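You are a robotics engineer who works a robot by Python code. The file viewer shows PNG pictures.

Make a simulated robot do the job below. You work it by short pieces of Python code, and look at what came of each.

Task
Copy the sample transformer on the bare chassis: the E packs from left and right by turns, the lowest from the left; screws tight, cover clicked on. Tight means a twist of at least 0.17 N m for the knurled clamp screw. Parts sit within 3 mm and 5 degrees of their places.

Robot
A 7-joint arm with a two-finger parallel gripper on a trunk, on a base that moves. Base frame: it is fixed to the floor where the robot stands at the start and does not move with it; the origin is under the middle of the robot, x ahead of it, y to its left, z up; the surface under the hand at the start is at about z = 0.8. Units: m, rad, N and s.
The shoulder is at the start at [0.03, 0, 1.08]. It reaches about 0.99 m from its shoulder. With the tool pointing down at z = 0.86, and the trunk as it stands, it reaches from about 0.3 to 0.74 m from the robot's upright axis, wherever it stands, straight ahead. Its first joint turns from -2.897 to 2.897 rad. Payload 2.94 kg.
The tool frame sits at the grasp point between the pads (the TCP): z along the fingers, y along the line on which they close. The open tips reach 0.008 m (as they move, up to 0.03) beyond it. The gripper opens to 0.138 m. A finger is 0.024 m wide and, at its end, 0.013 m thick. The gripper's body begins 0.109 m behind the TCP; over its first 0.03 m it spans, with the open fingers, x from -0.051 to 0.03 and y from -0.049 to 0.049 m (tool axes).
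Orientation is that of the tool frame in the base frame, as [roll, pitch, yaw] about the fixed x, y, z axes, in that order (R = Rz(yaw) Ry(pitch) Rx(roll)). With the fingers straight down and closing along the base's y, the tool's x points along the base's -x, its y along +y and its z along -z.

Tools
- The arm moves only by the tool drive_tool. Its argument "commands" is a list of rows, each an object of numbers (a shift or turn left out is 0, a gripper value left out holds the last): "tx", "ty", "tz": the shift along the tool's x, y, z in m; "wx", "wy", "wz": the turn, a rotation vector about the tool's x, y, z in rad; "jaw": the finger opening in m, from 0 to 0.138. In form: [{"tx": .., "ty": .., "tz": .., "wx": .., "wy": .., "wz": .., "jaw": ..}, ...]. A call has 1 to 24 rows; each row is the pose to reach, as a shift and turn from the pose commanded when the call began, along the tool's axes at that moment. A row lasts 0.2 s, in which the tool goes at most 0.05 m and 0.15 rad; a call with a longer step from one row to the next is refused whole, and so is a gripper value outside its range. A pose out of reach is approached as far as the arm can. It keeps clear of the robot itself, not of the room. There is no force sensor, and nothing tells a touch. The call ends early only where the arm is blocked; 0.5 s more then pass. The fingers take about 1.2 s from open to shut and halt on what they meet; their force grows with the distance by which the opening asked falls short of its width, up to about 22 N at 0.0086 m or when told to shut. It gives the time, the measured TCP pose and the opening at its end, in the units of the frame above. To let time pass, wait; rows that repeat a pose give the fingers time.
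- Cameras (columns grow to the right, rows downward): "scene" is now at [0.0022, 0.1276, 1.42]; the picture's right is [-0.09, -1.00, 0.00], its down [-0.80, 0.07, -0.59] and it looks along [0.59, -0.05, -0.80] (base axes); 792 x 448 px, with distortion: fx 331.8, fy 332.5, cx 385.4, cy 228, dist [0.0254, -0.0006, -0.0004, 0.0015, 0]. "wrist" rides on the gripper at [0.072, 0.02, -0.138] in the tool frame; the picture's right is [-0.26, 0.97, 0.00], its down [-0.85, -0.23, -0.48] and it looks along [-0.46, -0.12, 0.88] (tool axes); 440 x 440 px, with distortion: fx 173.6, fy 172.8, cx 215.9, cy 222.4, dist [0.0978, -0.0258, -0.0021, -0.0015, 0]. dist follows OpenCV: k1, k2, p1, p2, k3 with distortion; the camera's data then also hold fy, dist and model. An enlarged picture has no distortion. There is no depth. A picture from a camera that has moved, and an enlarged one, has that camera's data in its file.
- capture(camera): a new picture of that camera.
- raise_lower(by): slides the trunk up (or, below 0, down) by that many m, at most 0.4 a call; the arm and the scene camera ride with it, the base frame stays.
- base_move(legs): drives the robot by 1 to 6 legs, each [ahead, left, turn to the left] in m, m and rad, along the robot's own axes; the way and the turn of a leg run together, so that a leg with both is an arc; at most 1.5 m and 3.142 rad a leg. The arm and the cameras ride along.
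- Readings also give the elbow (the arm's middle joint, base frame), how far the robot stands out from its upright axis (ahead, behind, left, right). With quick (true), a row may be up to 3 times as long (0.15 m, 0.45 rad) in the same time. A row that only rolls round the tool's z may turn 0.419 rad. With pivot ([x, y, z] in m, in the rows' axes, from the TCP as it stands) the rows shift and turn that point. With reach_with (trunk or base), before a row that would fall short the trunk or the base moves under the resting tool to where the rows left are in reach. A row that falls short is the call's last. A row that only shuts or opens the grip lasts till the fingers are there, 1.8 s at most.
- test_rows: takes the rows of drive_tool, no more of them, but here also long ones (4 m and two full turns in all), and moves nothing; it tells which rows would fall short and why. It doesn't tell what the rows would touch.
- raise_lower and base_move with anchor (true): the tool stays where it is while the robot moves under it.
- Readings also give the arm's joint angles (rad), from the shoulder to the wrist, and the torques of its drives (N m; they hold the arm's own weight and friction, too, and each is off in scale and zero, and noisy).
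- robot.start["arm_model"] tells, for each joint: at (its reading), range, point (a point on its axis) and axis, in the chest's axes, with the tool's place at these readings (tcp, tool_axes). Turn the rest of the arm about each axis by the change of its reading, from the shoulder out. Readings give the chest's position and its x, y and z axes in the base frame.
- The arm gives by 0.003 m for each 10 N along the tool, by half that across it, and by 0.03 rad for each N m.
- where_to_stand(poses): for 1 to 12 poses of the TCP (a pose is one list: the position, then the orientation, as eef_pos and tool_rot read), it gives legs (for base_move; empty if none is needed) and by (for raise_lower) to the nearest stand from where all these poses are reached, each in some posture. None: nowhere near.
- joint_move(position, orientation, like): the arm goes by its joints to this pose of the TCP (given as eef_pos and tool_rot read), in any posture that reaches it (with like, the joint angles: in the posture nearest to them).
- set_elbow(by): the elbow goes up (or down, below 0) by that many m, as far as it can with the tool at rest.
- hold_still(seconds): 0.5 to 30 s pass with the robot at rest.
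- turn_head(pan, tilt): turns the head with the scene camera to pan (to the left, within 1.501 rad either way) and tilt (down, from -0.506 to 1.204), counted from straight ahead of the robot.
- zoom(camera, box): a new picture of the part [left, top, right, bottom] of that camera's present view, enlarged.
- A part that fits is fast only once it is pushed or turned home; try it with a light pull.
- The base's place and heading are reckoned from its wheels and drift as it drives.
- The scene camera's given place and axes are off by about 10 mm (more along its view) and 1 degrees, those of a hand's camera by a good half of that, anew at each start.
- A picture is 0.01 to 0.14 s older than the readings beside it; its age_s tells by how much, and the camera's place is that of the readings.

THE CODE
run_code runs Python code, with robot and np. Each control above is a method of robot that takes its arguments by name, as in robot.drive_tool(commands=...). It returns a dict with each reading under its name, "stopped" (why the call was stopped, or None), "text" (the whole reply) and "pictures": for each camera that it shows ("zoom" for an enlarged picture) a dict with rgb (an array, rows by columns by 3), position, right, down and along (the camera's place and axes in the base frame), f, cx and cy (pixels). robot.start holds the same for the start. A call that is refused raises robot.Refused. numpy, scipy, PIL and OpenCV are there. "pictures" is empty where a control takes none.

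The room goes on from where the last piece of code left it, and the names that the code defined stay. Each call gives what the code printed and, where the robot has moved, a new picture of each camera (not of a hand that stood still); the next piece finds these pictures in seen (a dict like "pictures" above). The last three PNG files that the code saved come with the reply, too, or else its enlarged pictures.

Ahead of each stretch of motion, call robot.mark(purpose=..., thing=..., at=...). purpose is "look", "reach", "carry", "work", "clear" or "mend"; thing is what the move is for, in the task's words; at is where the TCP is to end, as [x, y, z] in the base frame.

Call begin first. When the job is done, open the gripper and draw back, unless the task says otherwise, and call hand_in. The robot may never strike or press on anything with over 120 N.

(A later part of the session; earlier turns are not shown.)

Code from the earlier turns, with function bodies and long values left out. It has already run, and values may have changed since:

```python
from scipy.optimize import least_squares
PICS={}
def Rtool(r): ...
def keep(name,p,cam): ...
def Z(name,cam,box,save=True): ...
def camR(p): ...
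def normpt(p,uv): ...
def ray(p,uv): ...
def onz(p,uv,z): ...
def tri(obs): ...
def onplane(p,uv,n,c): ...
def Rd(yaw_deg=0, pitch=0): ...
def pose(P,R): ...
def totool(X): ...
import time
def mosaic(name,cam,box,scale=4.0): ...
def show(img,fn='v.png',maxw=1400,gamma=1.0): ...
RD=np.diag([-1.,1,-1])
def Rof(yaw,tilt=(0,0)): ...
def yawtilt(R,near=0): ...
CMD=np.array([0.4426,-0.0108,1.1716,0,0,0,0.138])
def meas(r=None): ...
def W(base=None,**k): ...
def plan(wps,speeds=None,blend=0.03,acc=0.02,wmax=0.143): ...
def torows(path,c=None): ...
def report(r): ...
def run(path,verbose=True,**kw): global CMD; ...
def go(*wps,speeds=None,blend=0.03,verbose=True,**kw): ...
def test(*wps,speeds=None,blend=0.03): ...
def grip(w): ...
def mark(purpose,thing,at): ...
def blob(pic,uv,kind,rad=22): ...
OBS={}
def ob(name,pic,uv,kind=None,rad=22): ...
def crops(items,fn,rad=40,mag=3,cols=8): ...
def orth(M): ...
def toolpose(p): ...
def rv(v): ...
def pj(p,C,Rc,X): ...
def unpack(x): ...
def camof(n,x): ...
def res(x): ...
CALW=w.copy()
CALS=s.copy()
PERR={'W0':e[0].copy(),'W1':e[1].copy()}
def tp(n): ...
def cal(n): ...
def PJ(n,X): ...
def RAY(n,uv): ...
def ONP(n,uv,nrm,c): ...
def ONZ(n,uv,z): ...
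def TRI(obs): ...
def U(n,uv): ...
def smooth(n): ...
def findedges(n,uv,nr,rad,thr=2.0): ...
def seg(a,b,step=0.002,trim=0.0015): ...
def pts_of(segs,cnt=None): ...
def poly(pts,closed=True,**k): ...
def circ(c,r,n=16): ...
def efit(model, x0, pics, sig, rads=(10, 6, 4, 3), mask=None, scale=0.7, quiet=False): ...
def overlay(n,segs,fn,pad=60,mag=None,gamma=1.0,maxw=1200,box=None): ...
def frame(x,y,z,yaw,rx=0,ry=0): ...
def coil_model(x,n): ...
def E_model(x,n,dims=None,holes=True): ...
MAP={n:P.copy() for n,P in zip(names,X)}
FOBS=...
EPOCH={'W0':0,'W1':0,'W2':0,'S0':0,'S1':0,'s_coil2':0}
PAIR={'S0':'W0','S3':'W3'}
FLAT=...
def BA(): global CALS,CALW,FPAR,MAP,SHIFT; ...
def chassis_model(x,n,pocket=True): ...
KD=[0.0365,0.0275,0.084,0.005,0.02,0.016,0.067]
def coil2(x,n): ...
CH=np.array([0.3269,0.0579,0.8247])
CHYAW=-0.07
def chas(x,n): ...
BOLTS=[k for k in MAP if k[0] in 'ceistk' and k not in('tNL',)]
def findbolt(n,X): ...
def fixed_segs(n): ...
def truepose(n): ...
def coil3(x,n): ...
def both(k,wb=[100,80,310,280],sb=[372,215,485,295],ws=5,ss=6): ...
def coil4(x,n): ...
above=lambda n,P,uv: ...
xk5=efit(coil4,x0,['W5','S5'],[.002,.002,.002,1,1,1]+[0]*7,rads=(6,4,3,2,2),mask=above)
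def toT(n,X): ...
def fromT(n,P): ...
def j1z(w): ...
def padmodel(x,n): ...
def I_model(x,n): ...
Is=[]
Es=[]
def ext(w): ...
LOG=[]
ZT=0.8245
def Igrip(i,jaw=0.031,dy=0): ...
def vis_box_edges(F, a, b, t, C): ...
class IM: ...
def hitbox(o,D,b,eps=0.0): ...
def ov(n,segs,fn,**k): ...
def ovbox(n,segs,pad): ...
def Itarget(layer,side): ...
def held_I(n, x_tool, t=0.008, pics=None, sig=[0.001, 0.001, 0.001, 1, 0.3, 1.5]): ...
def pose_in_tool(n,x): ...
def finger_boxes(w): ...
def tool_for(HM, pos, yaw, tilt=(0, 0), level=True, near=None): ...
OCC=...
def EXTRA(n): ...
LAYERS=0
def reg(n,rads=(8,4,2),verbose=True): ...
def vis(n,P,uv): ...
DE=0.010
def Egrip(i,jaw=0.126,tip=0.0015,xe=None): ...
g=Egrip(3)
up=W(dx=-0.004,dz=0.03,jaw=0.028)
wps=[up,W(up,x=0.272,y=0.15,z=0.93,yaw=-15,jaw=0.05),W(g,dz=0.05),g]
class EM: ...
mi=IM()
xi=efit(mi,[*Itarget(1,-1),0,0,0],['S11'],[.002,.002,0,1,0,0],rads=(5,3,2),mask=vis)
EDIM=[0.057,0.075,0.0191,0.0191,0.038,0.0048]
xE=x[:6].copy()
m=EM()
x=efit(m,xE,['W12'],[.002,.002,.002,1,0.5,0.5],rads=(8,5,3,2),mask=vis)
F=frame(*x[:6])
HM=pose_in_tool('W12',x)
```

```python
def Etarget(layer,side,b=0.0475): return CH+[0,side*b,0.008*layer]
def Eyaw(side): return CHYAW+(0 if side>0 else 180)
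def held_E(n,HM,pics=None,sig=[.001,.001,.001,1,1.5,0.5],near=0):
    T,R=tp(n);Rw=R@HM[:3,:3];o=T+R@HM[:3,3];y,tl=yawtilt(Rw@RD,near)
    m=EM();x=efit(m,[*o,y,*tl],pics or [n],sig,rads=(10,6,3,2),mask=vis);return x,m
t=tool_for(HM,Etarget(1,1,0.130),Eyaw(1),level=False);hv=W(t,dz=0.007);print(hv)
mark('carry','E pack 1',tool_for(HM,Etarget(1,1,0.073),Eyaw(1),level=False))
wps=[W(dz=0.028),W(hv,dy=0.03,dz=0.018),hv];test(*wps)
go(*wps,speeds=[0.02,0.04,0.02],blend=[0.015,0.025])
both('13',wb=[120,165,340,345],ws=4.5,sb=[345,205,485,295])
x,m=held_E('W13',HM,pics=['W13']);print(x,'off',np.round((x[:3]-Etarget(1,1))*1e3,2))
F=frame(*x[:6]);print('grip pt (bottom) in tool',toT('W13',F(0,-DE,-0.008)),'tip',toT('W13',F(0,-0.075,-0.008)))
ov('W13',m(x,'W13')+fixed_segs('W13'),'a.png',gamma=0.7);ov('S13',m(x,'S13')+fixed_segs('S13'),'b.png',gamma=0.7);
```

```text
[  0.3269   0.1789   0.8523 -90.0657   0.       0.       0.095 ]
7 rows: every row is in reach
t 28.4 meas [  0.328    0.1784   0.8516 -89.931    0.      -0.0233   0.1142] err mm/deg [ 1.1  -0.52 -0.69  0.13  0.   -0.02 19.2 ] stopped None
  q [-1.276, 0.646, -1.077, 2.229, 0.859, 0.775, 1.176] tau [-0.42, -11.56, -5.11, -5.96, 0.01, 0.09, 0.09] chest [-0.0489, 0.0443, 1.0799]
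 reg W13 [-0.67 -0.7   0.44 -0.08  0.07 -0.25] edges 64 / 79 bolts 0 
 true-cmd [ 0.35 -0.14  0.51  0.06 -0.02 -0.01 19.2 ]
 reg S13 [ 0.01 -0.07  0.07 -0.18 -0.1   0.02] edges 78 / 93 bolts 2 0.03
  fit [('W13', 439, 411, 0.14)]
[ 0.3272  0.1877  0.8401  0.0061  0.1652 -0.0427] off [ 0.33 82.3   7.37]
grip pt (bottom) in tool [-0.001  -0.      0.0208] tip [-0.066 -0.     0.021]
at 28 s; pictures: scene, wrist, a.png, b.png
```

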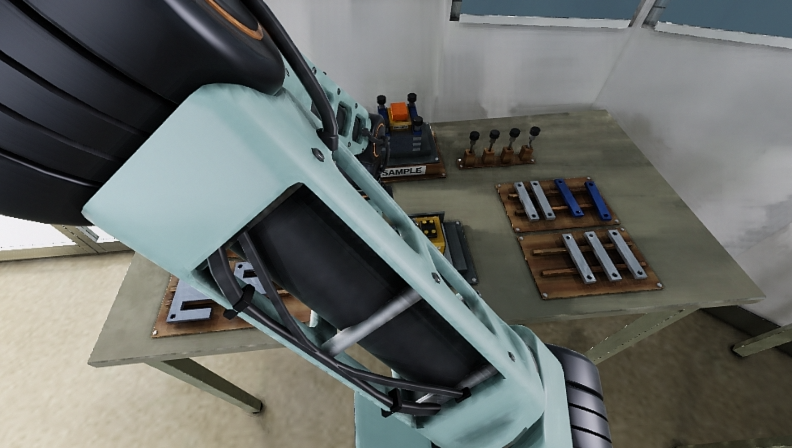

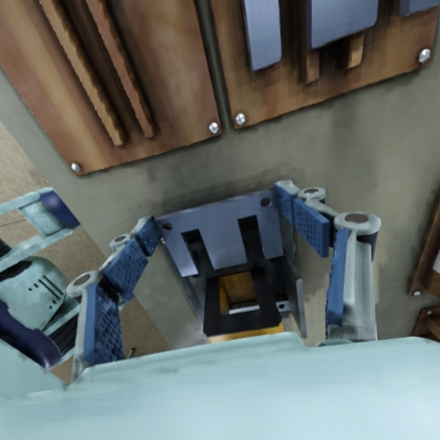

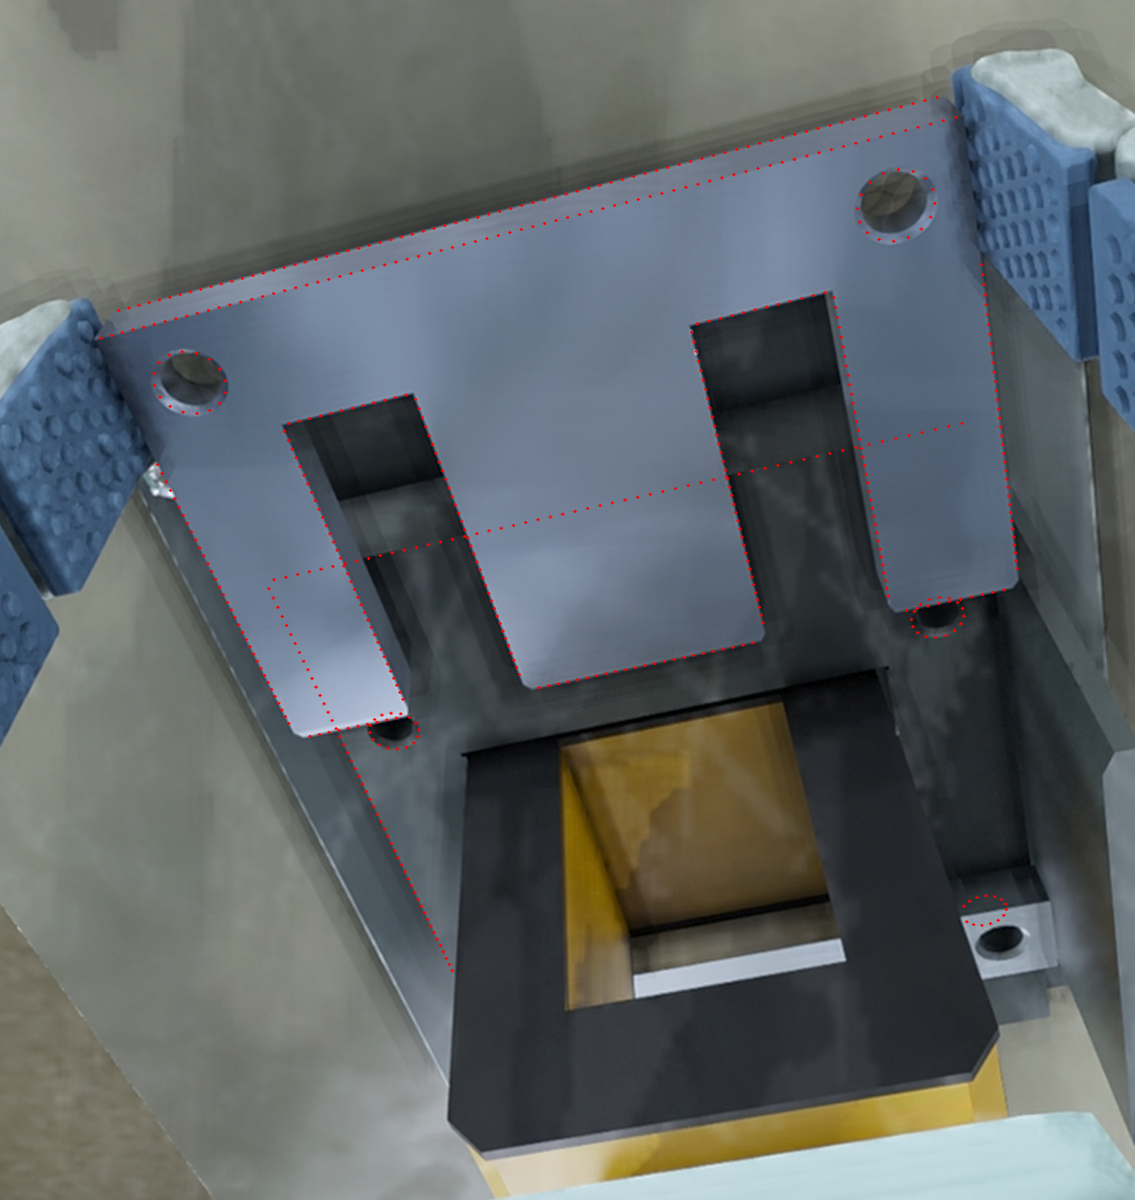

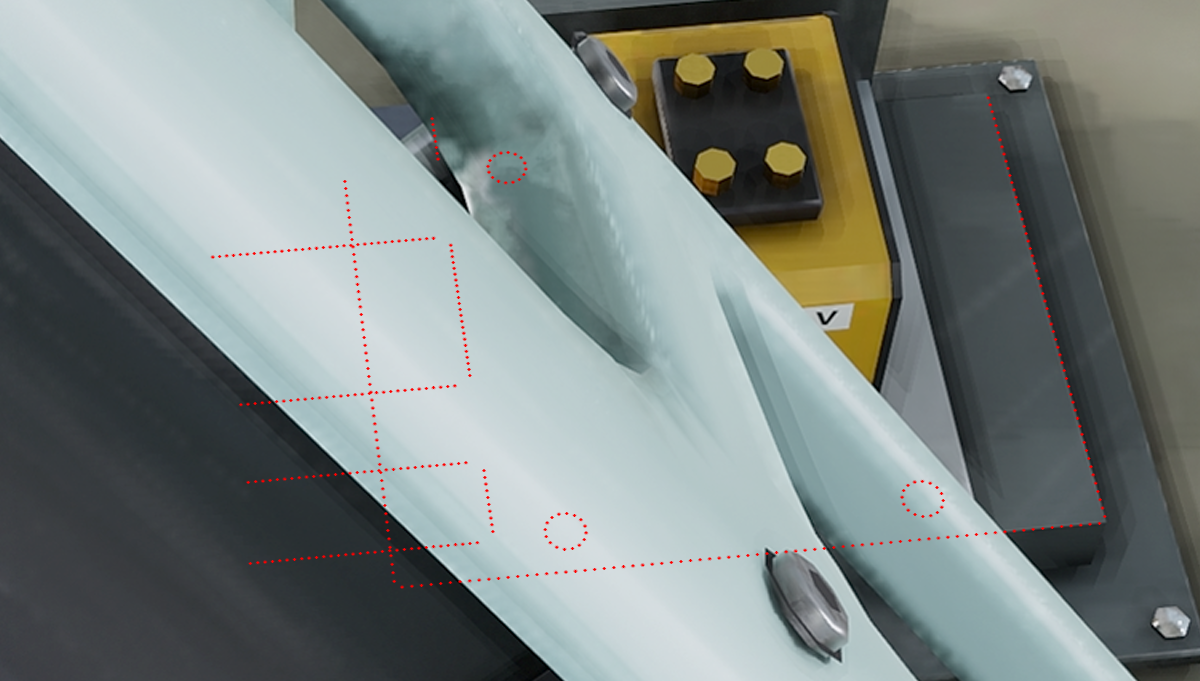

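```python
HELD=None  # (kind, HM)
PLACED=[]  # (kind, x)
def part_boxes(kind):
    if kind=='E': return [([-0.0573,0.0573],[-0.0193,0.0003],[-0.0082,0.0002]),([-0.0573,-0.0377],[-0.0757,0],[-0.0082,0.0002]),([0.0377,0.0573],[-0.0757,0],[-0.0082,0.0002]),([-0.0193,0.0193],[-0.0757,0],[-0.0082,0.0002])]
    if kind=='I': return [([-0.0573,0.0573],[-0.0098,0.0098],[-0.0082,0.0002])]
def vis_all(n,P,uv):
    ok=vis(n,P,uv);C=cal(n)[0];L=[]
    if HELD:
        wn='W'+n[1:];T,R=tp(wn if wn in PICS else n);L.append((HELD[0],T+R@HELD[1][:3,3],R@HELD[1][:3,:3]))
    for kind,x in PLACED: L.append((kind,np.array(x[:3]),rv([0,0,np.radians(x[3])])))
    for kind,o,R in L:
        for b in part_boxes(kind): ok&=~hitbox(R.T@(C-o),(P-C)@R,b,0.012)
    return ok
def EXTRA(n):
    F=frame(*CH,CHYAW);s=[]
    for a in(1,-1):
        for b in(1,-1): s+=circ(F(a*0.0475,b*0.038,0),0.0043)
    return s
def reg(n,rads=(8,4,2),verbose=True):
    PERR[n]=np.zeros(6);sg=np.array([0.0007]*3+[0.0012]*3)
    bl=[(k,findbolt(n,MAP[k])) for k in BOLTS];bl=[(k,b) for k,b in bl if b and vis_all(n,MAP[k][None],b[1][None])[0]]
    P,T,cn=pts_of(fixed_segs(n));y=np.zeros(6)
    for rad in rads:
        uv=PJ(n,P);t=PJ(n,P+T*1e-4)-uv;t/=np.linalg.norm(t,axis=1)[:,None];nr=np.stack([-t[:,1],t[:,0]],1)
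        off,ok=findedges(n,uv,nr,rad);tg=uv+off[:,None]*nr;ok&=vis_all(n,P,uv)
        def rs(y):
            PERR[n]=y*sg;a=((PJ(n,P)-tg)*nr).sum(1)[ok]
            b=np.concatenate([(PJ(n,MAP[k])[0]-q[1])/(0.4+0.04*q[2]) for k,q in bl]) if bl else np.zeros(0)
            return a,b
        def ff(y):
            a,b=rs(y);c=max(0.7,rad/4)
            return np.concatenate([np.sign(a)*np.sqrt(np.log1p((a/c)**2))*0.35,np.sign(b)*np.sqrt(np.log1p(b**2)),y])
        y=least_squares(ff,y).x;a,b=rs(y)
    if verbose: print(' reg',n,np.round(PERR[n]*1e3,2),'edges',int((np.abs(a)<1).sum()),'/',len(a),'bolts',[k for k,_ in bl],np.round(b,1))
PLACED=[('I',xi)];HELD=('E',HM)
WL=[60,100,340,345]
both('13',wb=WL,ws=4.5,sb=None)
x,m=held_E('W13',HM,pics=['W13']);print(x,'off',np.round((x[:3]-Etarget(1,1))*1e3,2))
def coilface(x,n,side=1):
    F=frame(*x[:4]);a,L,Ht,c,hw,h0,h1=x[4:11];y=side*L;zl=0.018+0.008*LAYERS
    return [seg(F(-a,y,zl),F(-a,y,Ht-c)),seg(F(a,y,zl),F(a,y,Ht-c)),seg(F(-hw,y,zl),F(-hw,y,h1)),seg(F(hw,y,zl),F(hw,y,h1)),seg(F(-hw,y,h1),F(hw,y,h1)),seg(F(-a+c,y,Ht),F(a-c,y,Ht))]
OCC0=OCC;OCC=[]
xk=efit(coilface,[*xk5[:4],*KD],['W13'],[.001,.001,0.0005,0.5,0,0,.001,0,.001,0,.001],rads=(6,4,2),mask=vis_all);OCC=OCC0;print(xk,np.round((xk[:3]-CH)*1e3,2))
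overlay('W13',coilface(xk,'W13')+fixed_segs('W13'),'a.png',gamma=0.6);
```

```text
reg W13 [-0.96 -1.39 -0.23 -0.39  0.01 -0.36] edges 55 / 60 bolts ['eFR2', 'eNR', 'eNR2'] [-0.2  1.1 -0.1  0.2  0.4 -0.4]
 true-cmd [ 0.06 -0.83 -0.16  0.05 -0.04 -0.02 19.2 ]
  fit [('W13', 447, 416, 0.14)]
[ 0.3269  0.187   0.8394  0.0179  0.1691 -0.0636] off [ 0.02 81.59  6.7 ]
  fit [('W13', 112, 109, 0.29)]
[ 0.3258  0.0577  0.8084 -1.1414  0.0365  0.0275  0.084   0.005   0.0196  0.016   0.0664] [ -1.1   -0.17 -16.32]
at 28 s; pictures: a.png
```

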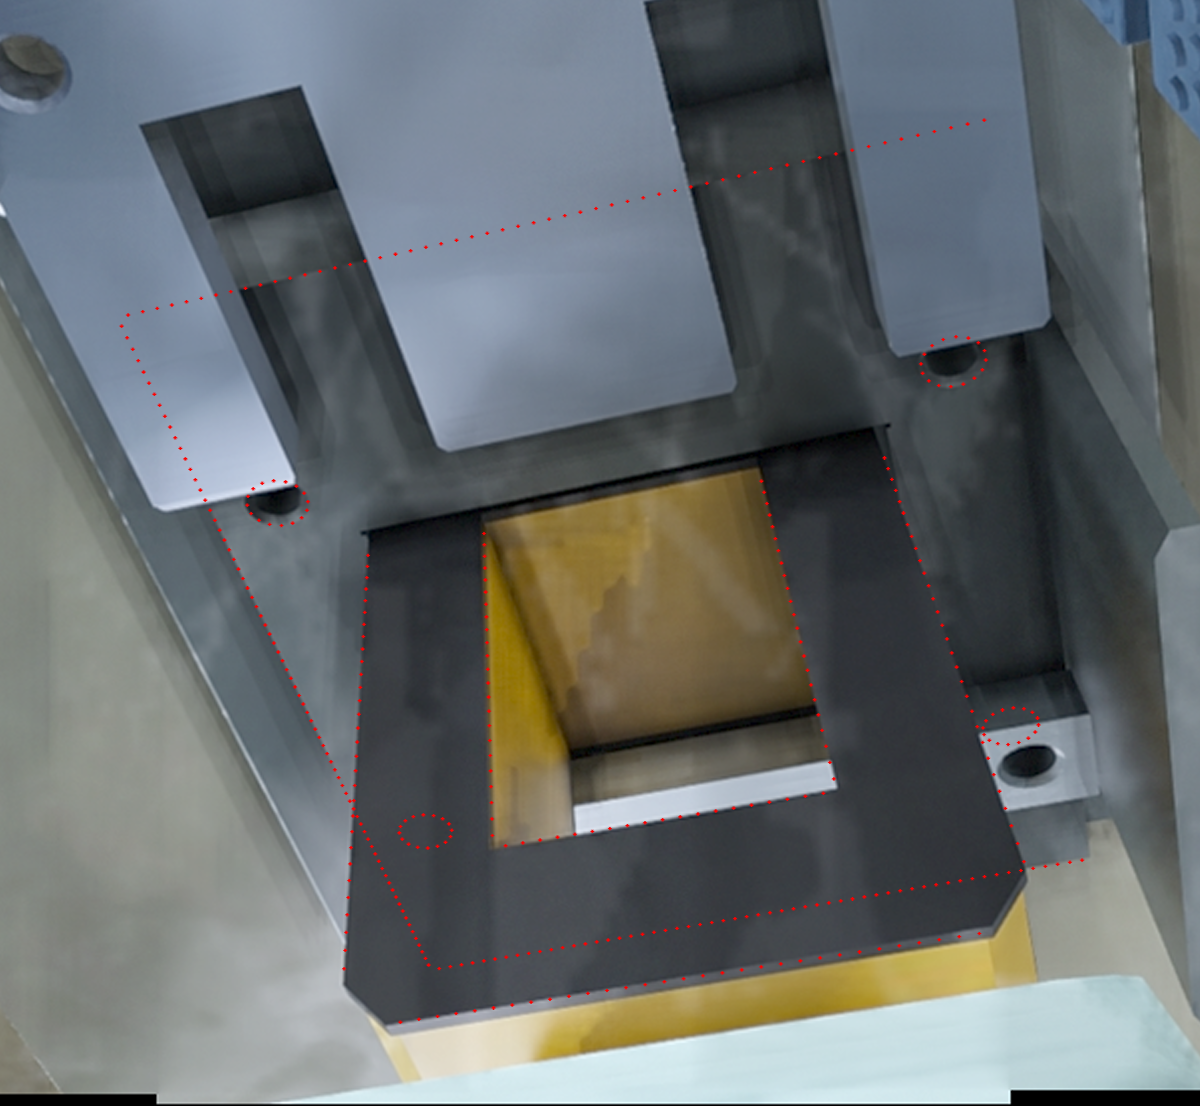

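```python
def delta(n,x,pos,yaw,level=False):
    HM_=pose_in_tool(n,x);d=tool_for(HM_,pos,yaw,level=level)-truepose(n);d[6]=0
    if not level: d[4:6]=0
    return d
HM=pose_in_tool('W13',x);HELD=('E',HM)
d=delta('W13',x,Etarget(1,1,0.106)+[-0.0005,0,0.0025],Eyaw(1));print(d)
go(CMD+d,speeds=0.012)
both('14',wb=WL,ws=4.5,sb=None)
x,m=held_E('W14',HM,pics=['W14']);print(x,'off',np.round((x[:3]-Etarget(1,1))*1e3,2))
ov('W14',m(x,'W14')+fixed_segs('W14'),'a.png',gamma=0.7);
```

```text
[-0.0005 -0.0231 -0.0042 -0.0879  0.      0.      0.    ]
t 29.4 meas [  0.3281   0.1543   0.85   -89.931    0.      -0.0233   0.1142] err mm/deg [ 1.72 -1.51  1.92  0.22  0.   -0.02 19.2 ] stopped None
  q [-1.216, 0.632, -1.068, 2.257, 0.862, 0.749, 1.108] tau [-0.94, -12.17, -5.34, -5.45, 0.0, -0.09, 0.01] chest [-0.0489, 0.0443, 1.0799]
 reg W14 [-1.08 -0.23  0.66 -0.18  0.12 -0.4 ] edges 37 / 37 bolts [] []
 true-cmd [ 1.04 -0.37  1.91  0.14  0.01 -0.03 19.2 ]
  fit [('W14', 439, 416, 0.16)]
[ 0.3274  0.1644  0.8373  0.0176  0.2518 -0.0788] off [ 0.48 58.99  4.62]
at 29 s; pictures: scene, wrist, a.png
```

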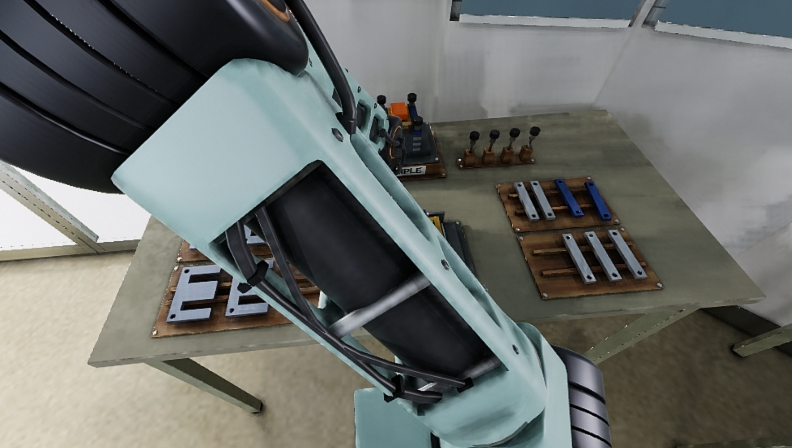

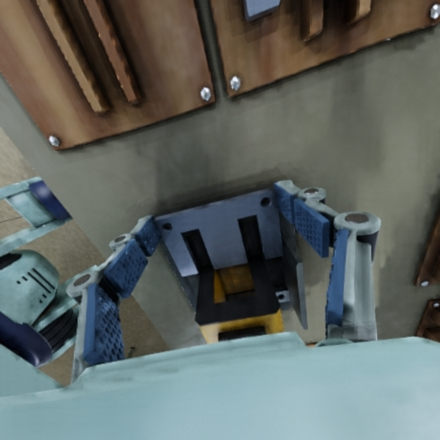

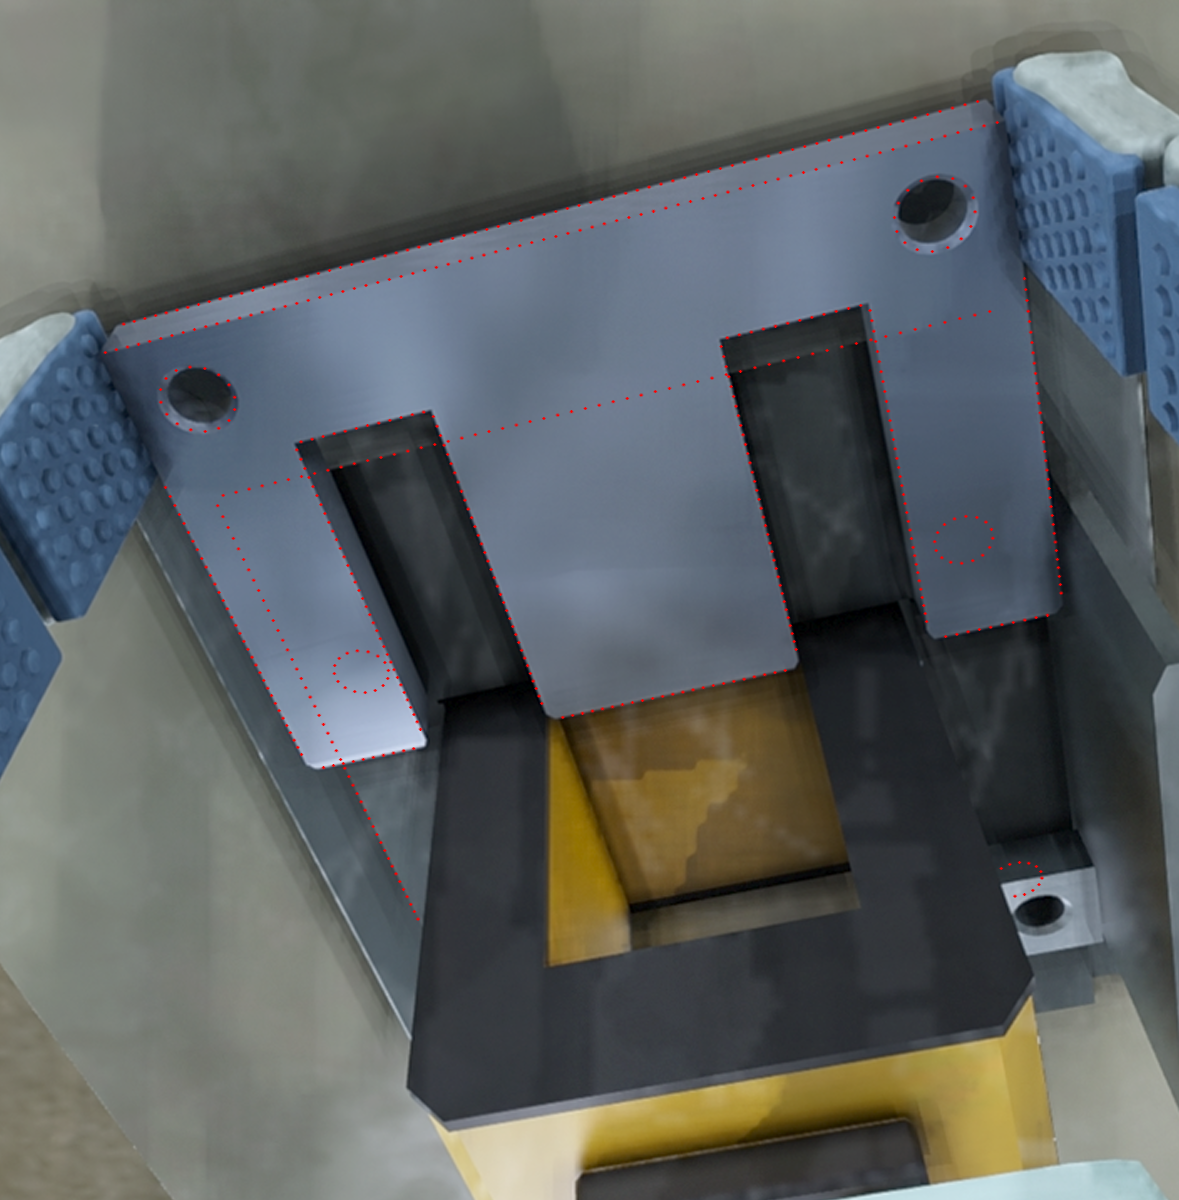

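```python
WL=[25,30,345,345]
both('14',wb=WL,ws=4.5,sb=None)
x,m=held_E('W14',HM,pics=['W14']);print(x,'off',np.round((x[:3]-Etarget(1,1))*1e3,2))
def fitcoil(n,side,x0=None):
    global OCC
    O=OCC;OCC=[]
    xk=efit(lambda x,n:coilface(x,n,side),[*CH[:2],CH[2]-0.0162,0,0.0365,0.0275,0.084,0.005,0.0197,0.016,0.0665],[n],[.001,.001,0,0.5,0,0,0,0,0,0,0],rads=(6,4,2),mask=vis_all);OCC=O
    print(' coil face centre',np.round((frame(*xk[:4])(0,side*0.0275,0)-CH)*1e3,2),'yaw',round(xk[3],2));return xk
xk=fitcoil('W14',1)
```

```text
reg W14 [-1.65 -1.08 -0.72 -0.62  0.1  -0.68] edges 38 / 38 bolts ['eFR2', 'eNR', 'eNR2'] [-0.2  1.8  0.3  0.9  2.6 -0.1]
 true-cmd [ 0.47 -1.22  0.53  0.13 -0.01 -0.03 19.2 ]
  fit [('W14', 439, 412, 0.16)]
[ 0.3268  0.1636  0.836  -0.0053  0.2386 -0.0776] off [-0.07 58.15  3.27]
  fit [('W14', 114, 91, 0.24)]
 coil face centre [ -0.53  27.51 -16.2 ] yaw -0.55
at 29 s; pictures: 341_zoom.png, 342_zoom.png, 343_zoom.png
```

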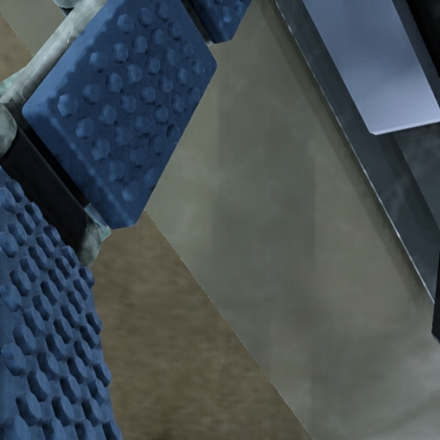

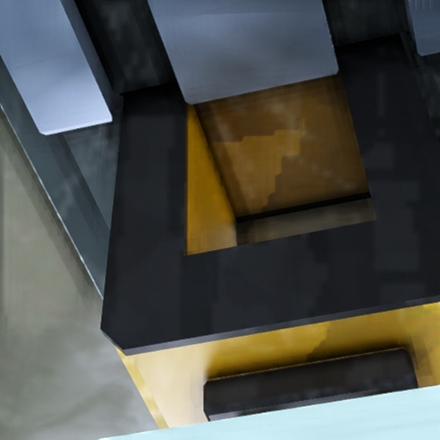

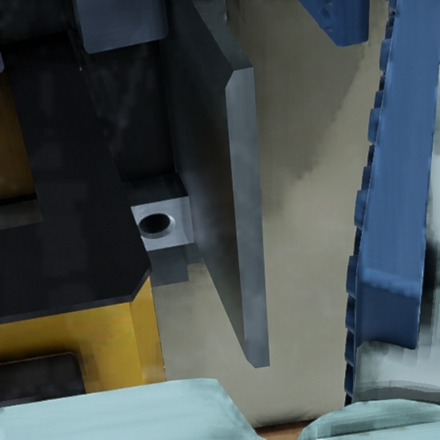

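```python
FEN=np.array([0.0575,0.0635,0.0483,0.0445,0.042])  # inner x, outer x, half length, inner half length, height
def chassis_edges(c,fen,dims):
    F=frame(*c[:4]);dx,dy,hr=dims;xi_,xo,L,Li,h=fen
    s=[seg(F(-dx,dy,0),F(-dx,-dy,0)),seg(F(-dx,dy,0),F(dx,dy,0)),seg(F(-dx,-dy,0),F(dx,-dy,0))]
    for a in(1,-1):
        for b in(1,-1): s+=circ(F(a*0.0475,b*0.038,0),hr)
    s+=[seg(F(xi_,Li,h),F(xi_,-Li,h)),seg(F(xo,L,h),F(xo,-L,h)),seg(F(xo-0.0028,L,h),F(xo,L,h),step=0.0005,trim=0.0006),seg(F(xo-0.0028,-L,h),F(xo,-L,h),step=0.0005,trim=0.0006)]
    return s
DIMS=np.array([0.0571,0.0751,0.0043])
OCC=[OCC[0],OCC[1],([CH[0]+0.058,CH[0]+0.063],[CH[1]-0.047,CH[1]+0.047],[0.8,CH[2]+0.0405])]
CTX={'W0':(None,[],0),'S0':(None,[],0),'W3':(None,[],2),'S3':(None,[],2),'W4':(None,[],2),'S4':(None,[],2),'W5':(None,[],1),'S5':(None,[],1),
     'W9':(('I',pose_in_tool('W9',[0.3207,0.0149,0.8375,-0.322,0.0058,0.1946])),[],1),'W10':(None,PLACED,1),'S11':(None,PLACED,1),'W13':(HELD,PLACED,1),'W14':(HELD,PLACED,1),'W11':(None,PLACED,1),'W12':(None,PLACED,1),'W2':None,'W6':None,'W1':None,'S1':None}
def BA2(ctx,iters=2):
    global CALW,CALS,MAP,FPAR,SHIFT,CH,CHYAW,FEN,DIMS,HELD,PLACED,OCC
    H0,P0,O0=HELD,PLACED,OCC
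    if 'W2' not in PERR: PERR['W2']=PERR['W1'].copy()
    for n in ctx:
        if n in('W0','S0','W1','S1','W3','S3'): continue
        HELD,PLACED=(ctx[n] or (None,[]))[:2]
        for k in BOLTS:
            b=findbolt(n,MAP[k])
            if b and vis_all(n,MAP[k][None],b[1][None])[0]: OBS[k][n]=b[1]
    names=[n for n in OBS if len(OBS[n])>1 and n[0]!='h'];I={n:i for i,n in enumerate(names)}
    pics=sorted({p for n in names for p in OBS[n]}|{f[0] for f in FOBS}|{n for n in ctx if ctx[n]});gp={p:('S0' if p=='s_coil2' else p) for p in pics};gs=sorted(set(gp.values()));k=len(gs)
    def un(x): return x[:6],x[6:12],x[12:15],x[15:24],x[24:36],x[36:36+6*k].reshape(k,6),x[36+6*k:].reshape(-1,3)
    def shf(p,sh):
        ee=np.zeros(6)
        if EPOCH.get(p,1)==0:
            P=PICS[p]['tcp'] if PICS[p]['cam']=='wrist' else np.array(PICS[p]['position']);ee[:3]=np.array([sh[0],sh[1],0])+np.cross([0,0,sh[2]],P);ee[5]=sh[2]
        return ee
    def setp(x):
        global CALW,CALS
        w,s,sh,f,c,e,X=un(x);CALW,CALS=w.copy(),s.copy()
        for p in pics: PERR[p]=e[gs.index(gp[p])]+shf(p,sh)
    ob_by={p:([I[n] for n in names if p in OBS[n]],np.array([OBS[n][p] for n in names if p in OBS[n]])) for p in pics}
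    wt={p:np.array([0.4+0.03*0.0045*PICS[p]['f']/max(0.05,(MAP[names[i]]-cal(p)[0])@cal(p)[1][:,2]) for i in ob_by[p][0]]) for p in pics}
    x=np.concatenate([CALW,CALS,SHIFT,FPAR,CH,[CHYAW*0.001],FEN,DIMS,np.ravel([PERR[g]-shf(g,SHIFT) for g in gs]),np.ravel([MAP[n] for n in names])])
    def edges(c): return chassis_edges([*c[:3],c[3]*1000],c[4:9],c[9:12])
    _,_,cn=pts_of(edges(x[24:36]))
    for rad in (4,2)[-iters:]:
        P,T,_=pts_of(edges(x[24:36]),cn);ED={}
        for n in ctx:
            if not ctx[n]: continue
            HELD,PLACED=ctx[n][:2];OCC=O0 if ctx[n][2] else O0[2:]
            if ctx[n][2]==2: OCC=O0+[([CH[0]-0.038,CH[0]+0.038],[CH[1]-0.03,CH[1]+0.03],[0.8 if n[1]=='4' else 0.884,0.98])]
            uv=PJ(n,P);t=PJ(n,P+T*1e-4)-uv;t/=np.linalg.norm(t,axis=1)[:,None];nr=np.stack([-t[:,1],t[:,0]],1)
            off,ok=findedges(n,uv,nr,rad);ok&=vis_all(n,P,uv);ED[n]=(ok,(uv+off[:,None]*nr)[ok],nr[ok])
        def res(x):
            w,s,sh,f,c,e,X=un(x);setp(x);out=[];cams={p:cal(p) for p in pics};tps={p:tp(p) for p in('W0','W1','W3')}
            for p,(ix,uv) in ob_by.items():
                if ix: out.append(((pj(PICS[p],*cams[p],X[ix])-uv)/wt[p][:,None]).ravel())
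            Pe=pts_of(edges(c),cn)[0]
            for p,(ok,tg,nr) in ED.items(): a=((pj(PICS[p],*cams[p],Pe[ok])-tg)*nr).sum(1);out.append(np.sign(a)*np.sqrt(np.log1p((a/0.6)**2))*0.35)
            for pic,kk,sg,uv in FOBS:
                jw=PICS[pic]['jaw'];z1=f[5]+np.sqrt(f[6]**2-(jw/2+f[2]-f[7])**2)-f[6]
                Pt=np.array([f[0],sg*(jw/2+f[2]),z1]) if kk=='j1' else np.array([f[1],sg*(jw/2+f[3]),z1+f[4]])
                T_,R=tps[PAIR.get(pic,pic)];out.append((pj(PICS[pic],*cams[pic],T_+R@Pt)[0]-uv)/(2.5 if pic[0]=='W' else 1.5))
            out+=[w[:3]/0.004,w[3:]/0.007,s[:3]/0.008,s[3:]/0.012,(e/([0.0006]*3+[0.001]*3)).ravel(),sh/[0.003,0.003,0.003]]
            zo=f[5]+np.sqrt(f[6]**2-(0.069+f[2]-f[7])**2)-f[6]
            out.append([(f[0]-0.0145)/0.001,(f[1]-0.014)/0.001,(zo+f[4]+0.038-0.008)/0.0008,(f[5]-zo-0.022)/0.0006,f[8],(c[9]-0.057)/0.0001,(c[10]-0.075)/0.0001])
            for g in FLAT:
                if g[0][0]!='h': z=X[[I[a] for a in g],2];out.append((z-z.mean())/0.0003)
            return np.concatenate(out)
        so=least_squares(res,x,loss='soft_l1',x_scale=0.001,max_nfev=12);x=so.x;setp(x)
    w,s,sh,f,c,e,X=un(x);MAP.update({n:P.copy() for n,P in zip(names,X)});FPAR=f;SHIFT=sh;CH=c[:3].copy();CHYAW=c[3]*1000;FEN=c[4:9].copy();DIMS=c[9:12].copy()
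    print('cost',so.cost,len(so.fun),'\nw',w,'\ns',s,'\nshift',sh,'\nf',f,'\nCH',CH,CHYAW,FEN,DIMS)
    for p,(ix,uv) in ob_by.items():
        d=np.linalg.norm(PJ(p,X[ix])-uv,axis=1) if ix else np.zeros(1);print(p,np.round(e[gs.index(gp[p])]*1e3,1),len(ix),'rms',np.sqrt((d**2).mean()).round(2),[(names[i],round(float(a),1)) for i,a in zip(ix,d) if a>2])
    HELD,PLACED,OCC=H0,P0,O0
t0=time.time();BA2(CTX);print(time.time()-t0)
fixed_segs=lambda n:chassis_edges([*CH,CHYAW],FEN,DIMS)
overlay('W14',fixed_segs('W14'),'a.png',gamma=0.6);overlay('S11',fixed_segs('S11'),'b.png',gamma=0.6);
```

```text
cost 83.02171498895348 3024 
w [-0.0048 -0.0006  0.0047 -0.0022  0.0021  0.006 ] 
s [ 0.001   0.0045  0.0073  0.0067 -0.0066  0.0133] 
shift [ 0.0007 -0.0005 -0.0003] 
f [ 0.0132  0.0134  0.0145  0.0135  0.04   -0.0482  0.0691  0.033   0.    ] 
CH [0.3282 0.0576 0.825 ] -0.037148493194343796 [  0.0573   0.063    0.048  -17.8037   0.0419] [0.057  0.075  0.0045]
S0 [-0.1 -0.2 -0.1  0.2 -0.1  0.1] 18 rms 0.39 []
S1 [-0.  -0.  -0.   0.   0.1 -0.1] 10 rms 0.15 []
S11 [-0.2  0.1  0.2 -0.1 -0.1  0.1] 4 rms 0.16 []
S3 [ 0.3  0.1  0.  -0.2  0.2  0. ] 23 rms 0.61 [('tNL', 2.6)]
S4 [ 0.1 -0.  -0.1  0.1 -0.1 -0.1] 3 rms 0.32 []
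S5 [-0.   0.  -0.   0.1 -0.1 -0.1] 3 rms 0.26 []
W0 [ 0.2  0.4 -0.2  0.3 -0.1 -1.4] 26 rms 0.34 []
W1 [-0.2 -0.   0.1 -0.3  0.1  0.5] 13 rms 0.49 []
W10 [-0.3  0.5  0.6  0.2  0.1 -0.6] 2 rms 0.22 []
W11 [ 0.3  0.2  0.4 -0.1  0.1  0.1] 3 rms 0.28 []
W12 [-0.  -0.   0.2 -0.1 -0.  -0.1] 3 rms 0.25 []
W13 [ 0.2 -0.7 -0.  -0.   0.1  0.3] 3 rms 0.41 []
W14 [-0.5 -0.4 -0.8 -0.5 -0.1 -0.6] 3 rms 0.43 []
W2 [ 0.2 -0.1  0.1 -0.  -0.   0.1] 1 rms 0.14 []
W3 [-0.2 -0.4 -0.2  0.   0.4  0.6] 15 rms 0.41 []
W4 [-0.  -0.1 -0.5  0.1 -0.   0.4] 2 rms 0.12 []
W5 [ 0.3  0.5 -0.1 -0.1  0.1  0.5] 2 rms 0.49 []
W6 [ 0.2 -0.2  0.  -0.  -0.  -0. ] 1 rms 0.17 []
W9 [-0.2  0.4  0.2 -0.2  0.2 -0.2] 3 rms 0.52 []
s_coil2 [-0.1 -0.2 -0.1  0.2 -0.1  0.1] 4 rms 0.26 []
21.442487955093384
Traceback (most recent call last):
  File "code46", line 73, in <module>
    overlay('W14',fixed_segs('W14'),'a.png',gamma=0.6);overlay('S11',fixed_segs('S11'),'b.png',gamma=0.6);
                                                       ~~~~~~~^^^^^^^^^^^^^^^^^^^^^^^^^^^^^^^^^^^^^^^^^^^
  File "code16", line 83, in overlay
    for q in (uv-[l,t])*mag: cv2.circle(c,(int(round(q[0]*8)),int(round(q[1]*8))),9,(255,0,0),-1,cv2.LINE_AA,3)
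                             ~~~~~~~~~~^^^^^^^^^^^^^^^^^^^^^^^^^^^^^^^^^^^^^^^^^^^^^^^^^^^^^^^^^^^^^^^^^^^^^^^^
cv2.error: OpenCV(4.12.0) :-1: error: (-5:Bad argument) in function 'circle'
> Overload resolution failed:
>  - Can't parse 'center'. Sequence item with index 0 has a wrong type
>  - Can't parse 'center'. Sequence item with index 0 has a wrong type
at 29 s; pictures: a.png
```

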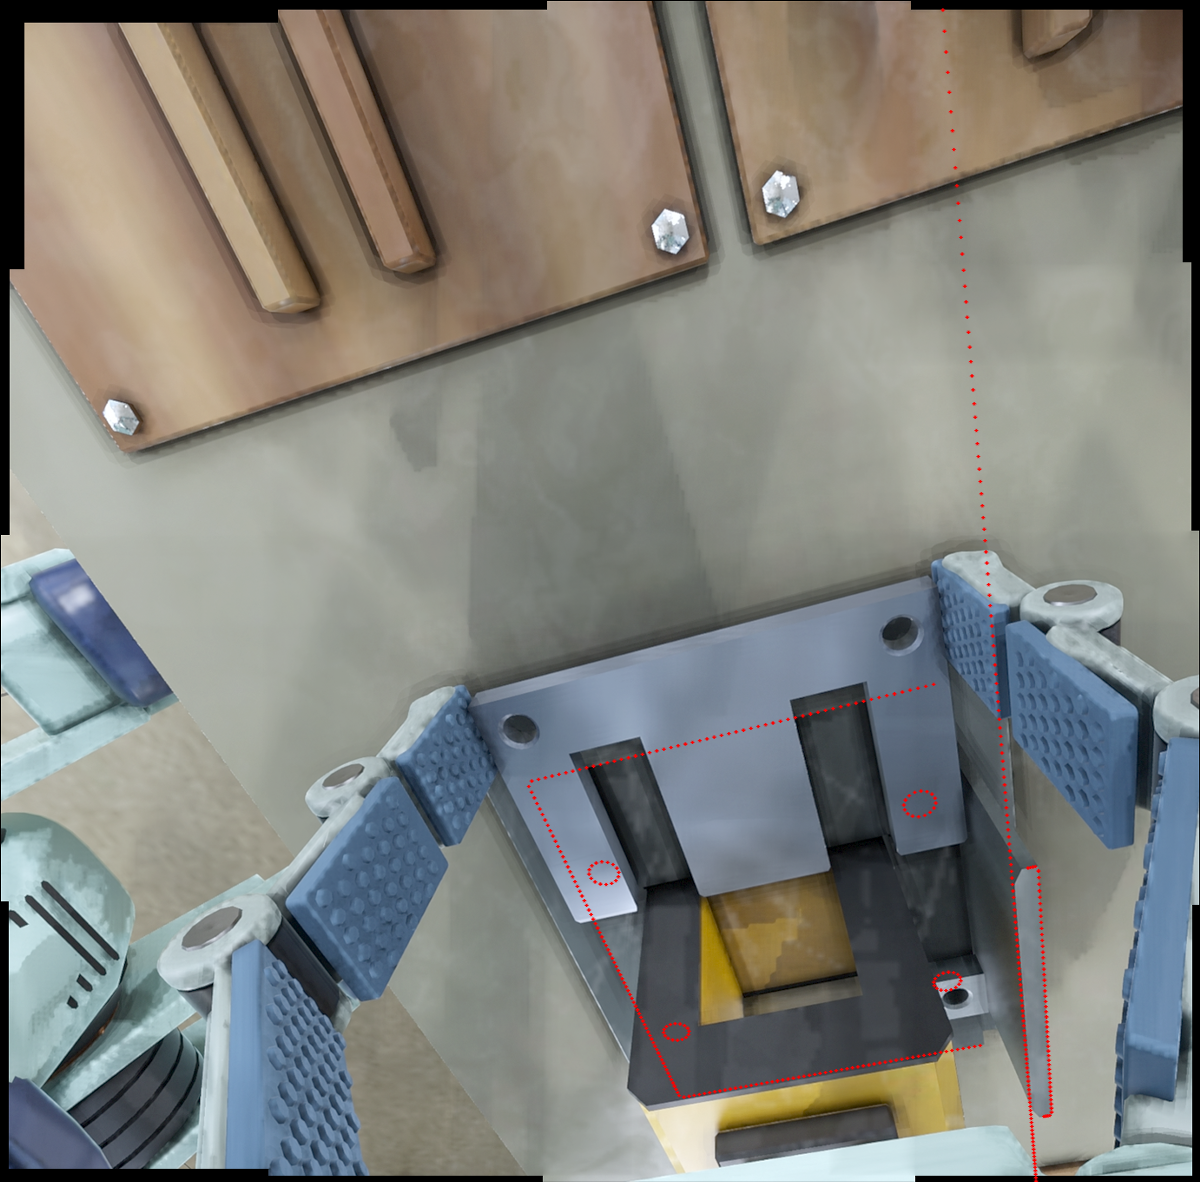

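```python
FEN[3]=0.044
def mkocc(): return [([CH[0]-0.0372,CH[0]+0.0366],[CH[1]-0.028,CH[1]+0.028],[0.8,CH[2]+0.068]),([CH[0]-0.022,CH[0]+0.022],[CH[1]-0.015,CH[1]+0.015],[0.8,CH[2]+0.079]),([CH[0]+0.058,CH[0]+0.0625],[CH[1]-0.047,CH[1]+0.047],[0.8,CH[2]+0.0405])]
OCC=mkocc()
for i in range(8):
    Is[i]=efit(I_model,Is[i]+[0.0012,-0.0003,0.0003,0,0,0],['S1','W0','S3'],[.002,.002,.002,1,0,0],rads=(3,2,2),quiet=True)
for i in range(6):
    Es[i]=efit(EM(False),Es[i]+[0.0012,-0.0003,0.0003,0,0,0],['S0','S3','W0'],[.002,.002,.001,1,0,0],rads=(3,2,2),quiet=True)
print(np.array(Is)[:,:4]);print(np.array(Es)[:,:4])
ZT=float(np.median([a[2] for a in Is]));print(ZT,[round(ext(w_),4) for w_ in(0,0.019,0.06,0.1145,0.126)])
xi=efit(IM(),[*Itarget(1,-1),0,0,0],['S11'],[.002,.002,0,1,0,0],rads=(5,3,2),mask=vis);print(np.round((xi[:3]-Itarget(1,-1))*1e3,2),xi[3]);PLACED=[('I',xi)]
x,m=held_E('W14',HM,pics=['W14']);print(x,'off',np.round((x[:3]-Etarget(1,1))*1e3,2));HM=pose_in_tool('W14',x);HELD=('E',HM);print(HM)
xk=fitcoil('W14',1);print(truepose('W14')-CMD)
```

```text
[[ 0.2781 -0.1974  0.825  -0.0166]
 [ 0.278  -0.2473  0.8251 -0.0265]
 [ 0.278  -0.2974  0.8251 -0.0206]
 [ 0.2779 -0.3474  0.8251 -0.0205]
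 [ 0.438  -0.1974  0.825  -0.011 ]
 [ 0.4378 -0.2347  0.8251 -1.2275]
 [ 0.4378 -0.2973  0.8252  0.0102]
 [ 0.4213 -0.3586  0.8252 -6.6557]]
[[ 0.4383  0.3451  0.8249 -0.0516]
 [ 0.4384  0.4501  0.8248 -0.0615]
 [ 0.4387  0.5552  0.8244 -0.0638]
 [ 0.2924  0.3483  0.8249  0.025 ]
 [ 0.2786  0.4503  0.8248 -0.0628]
 [ 0.2789  0.5557  0.8241 -0.0517]]
0.8250748186548149 [np.float64(0.0273), np.float64(0.0292), np.float64(0.0288), np.float64(0.0179), np.float64(0.0136)]
  fit [('S11', 166, 159, 0.04)]
[0.64 1.04 0.  ] -0.02745423170826837
  fit [('W14', 441, 414, 0.16)]
[ 0.328   0.163   0.8359  0.024   0.1848 -0.0814] off [-0.23 57.91  2.89]
[[ 0.0007  1.     -0.0034  0.0078]
 [ 1.     -0.0007 -0.0008 -0.    ]
 [-0.0008 -0.0034 -1.      0.0126]
 [ 0.      0.      0.      1.    ]]
  fit [('W14', 105, 86, 0.25)]
 coil face centre [ -0.67  27.66 -16.2 ] yaw -0.04
[ 0.0016 -0.0006  0.0004  0.1347 -0.0072 -0.0382  0.0192]
at 29 s; pictures: none, as the robot has not moved
```

```python
d=delta('W14',x,Etarget(1,1,0.072)+[-0.0006,0,-0.0002],Eyaw(1));print(d)
go(W(CMD+d,dz=0.002,dy=0.003),CMD+d,speeds=[0.009,0.004],blend=0.002)
both('15',wb=WL,ws=4.5,sb=None)
x,m=held_E('W15',HM,pics=['W15']);print(x,'off',np.round((x[:3]-Etarget(1,1))*1e3,2))
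xk=fitcoil('W15',1)
ov('W15',m(x,'W15')+fixed_segs('W15'),'a.png',gamma=0.7);
```

```text
[-0.0004 -0.0334 -0.0031 -0.0611  0.      0.      0.    ]
t 30.6 meas [  0.3275   0.1203   0.8451 -90.3895  -0.3435   0.0363   0.1142] err mm/deg [ 1.49 -2.1   0.11 -0.17 -0.34  0.04 19.2 ] stopped None
  q [-1.134, 0.616, -1.065, 2.286, 0.86, 0.724, 1.023] tau [-0.18, -11.09, -4.41, -5.41, 0.11, 0.14, 0.09] chest [-0.0488, 0.0445, 1.08]
 reg W15 [-0.66 -0.06  0.12 -0.03 -0.1   0.21] edges 99 / 129 bolts ['cFL', 'cNL'] [ 0.2 -0.4 -0.  -1. ]
 true-cmd [ 1.14 -0.82  0.46 -0.25 -0.29 -0.   19.2 ]
  fit [('W15', 339, 309, 0.11)]
[ 0.3272  0.1293  0.8328 -0.437  -0.1154 -0.036 ] off [-1.03 24.16 -0.19]
  fit [('W15', 138, 127, 0.38)]
 coil face centre [ -0.97  27.93 -16.2 ] yaw 0.21
at 31 s; pictures: scene, wrist, a.png
```

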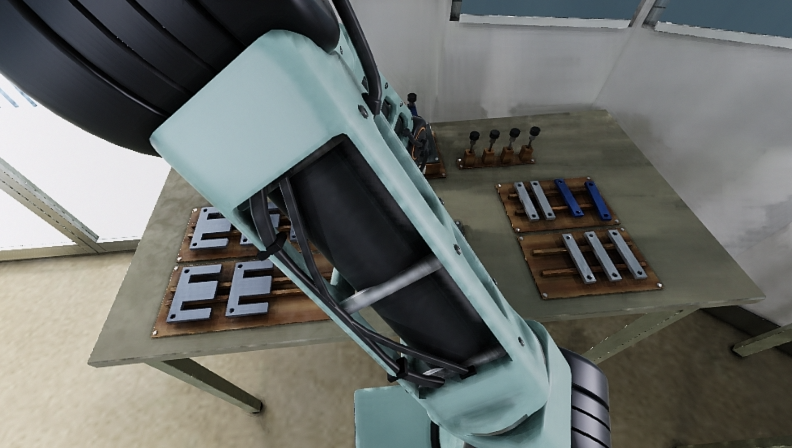

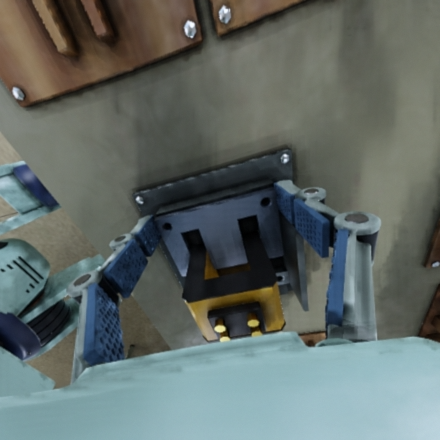

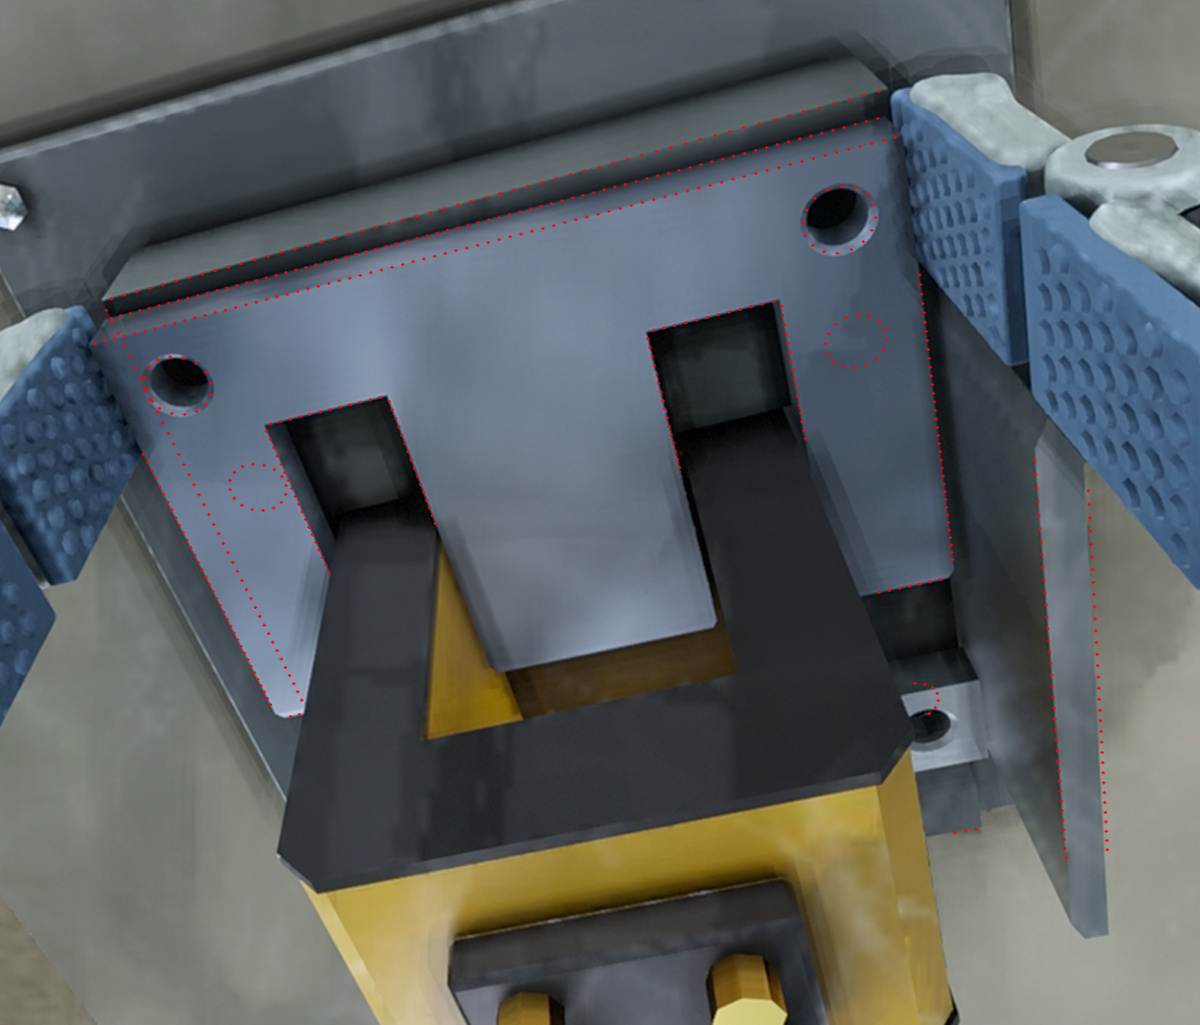

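```python
d=delta('W15',x,Etarget(1,1,0.0712)+[0.0003,0,0.0],Eyaw(1));print(d)
go(CMD+d,speeds=0.004)
WE=[110,130,335,345]
both('16',wb=WE,ws=4.5,sb=None)
x,m=held_E('W16',HM,pics=['W16']);print(x,'off',np.round((x[:3]-Etarget(1,1))*1e3,2))
xk=fitcoil('W16',1)
ov('W16',m(x,'W16')+fixed_segs('W16'),'a.png',gamma=0.7);
```

```text
[ 0.0014 -0.0005  0.0001  0.4     0.      0.      0.    ]
t 31.1 meas [  0.3278   0.1208   0.8451 -89.9883  -0.0573  -0.034    0.1142] err mm/deg [ 0.41 -1.07 -0.04 -0.17 -0.06 -0.03 19.2 ] stopped None
  q [-1.129, 0.616, -1.059, 2.285, 0.859, 0.724, 1.014] tau [-0.23, -10.87, -4.66, -5.75, 0.03, 0.12, 0.01] chest [-0.0488, 0.0443, 1.0799]
 reg W16 [ 0.71 -0.44 -0.03 -0.16 -0.21 -0.03] edges 95 / 131 bolts ['cFL', 'cNL'] [-0.3  0.1  0.4 -1.2]
 true-cmd [ 0.7  -0.31  0.78 -0.2  -0.14  0.03 19.2 ]
  fit [('W16', 333, 306, 0.12)]
[ 0.328   0.1293  0.8333  0.0192  0.0197 -0.0086] off [-0.17 24.16  0.24]
  fit [('W16', 140, 136, 0.24)]
 coil face centre [ -0.82  27.68 -16.2 ] yaw -0.05
at 31 s; pictures: scene, wrist, a.png
```

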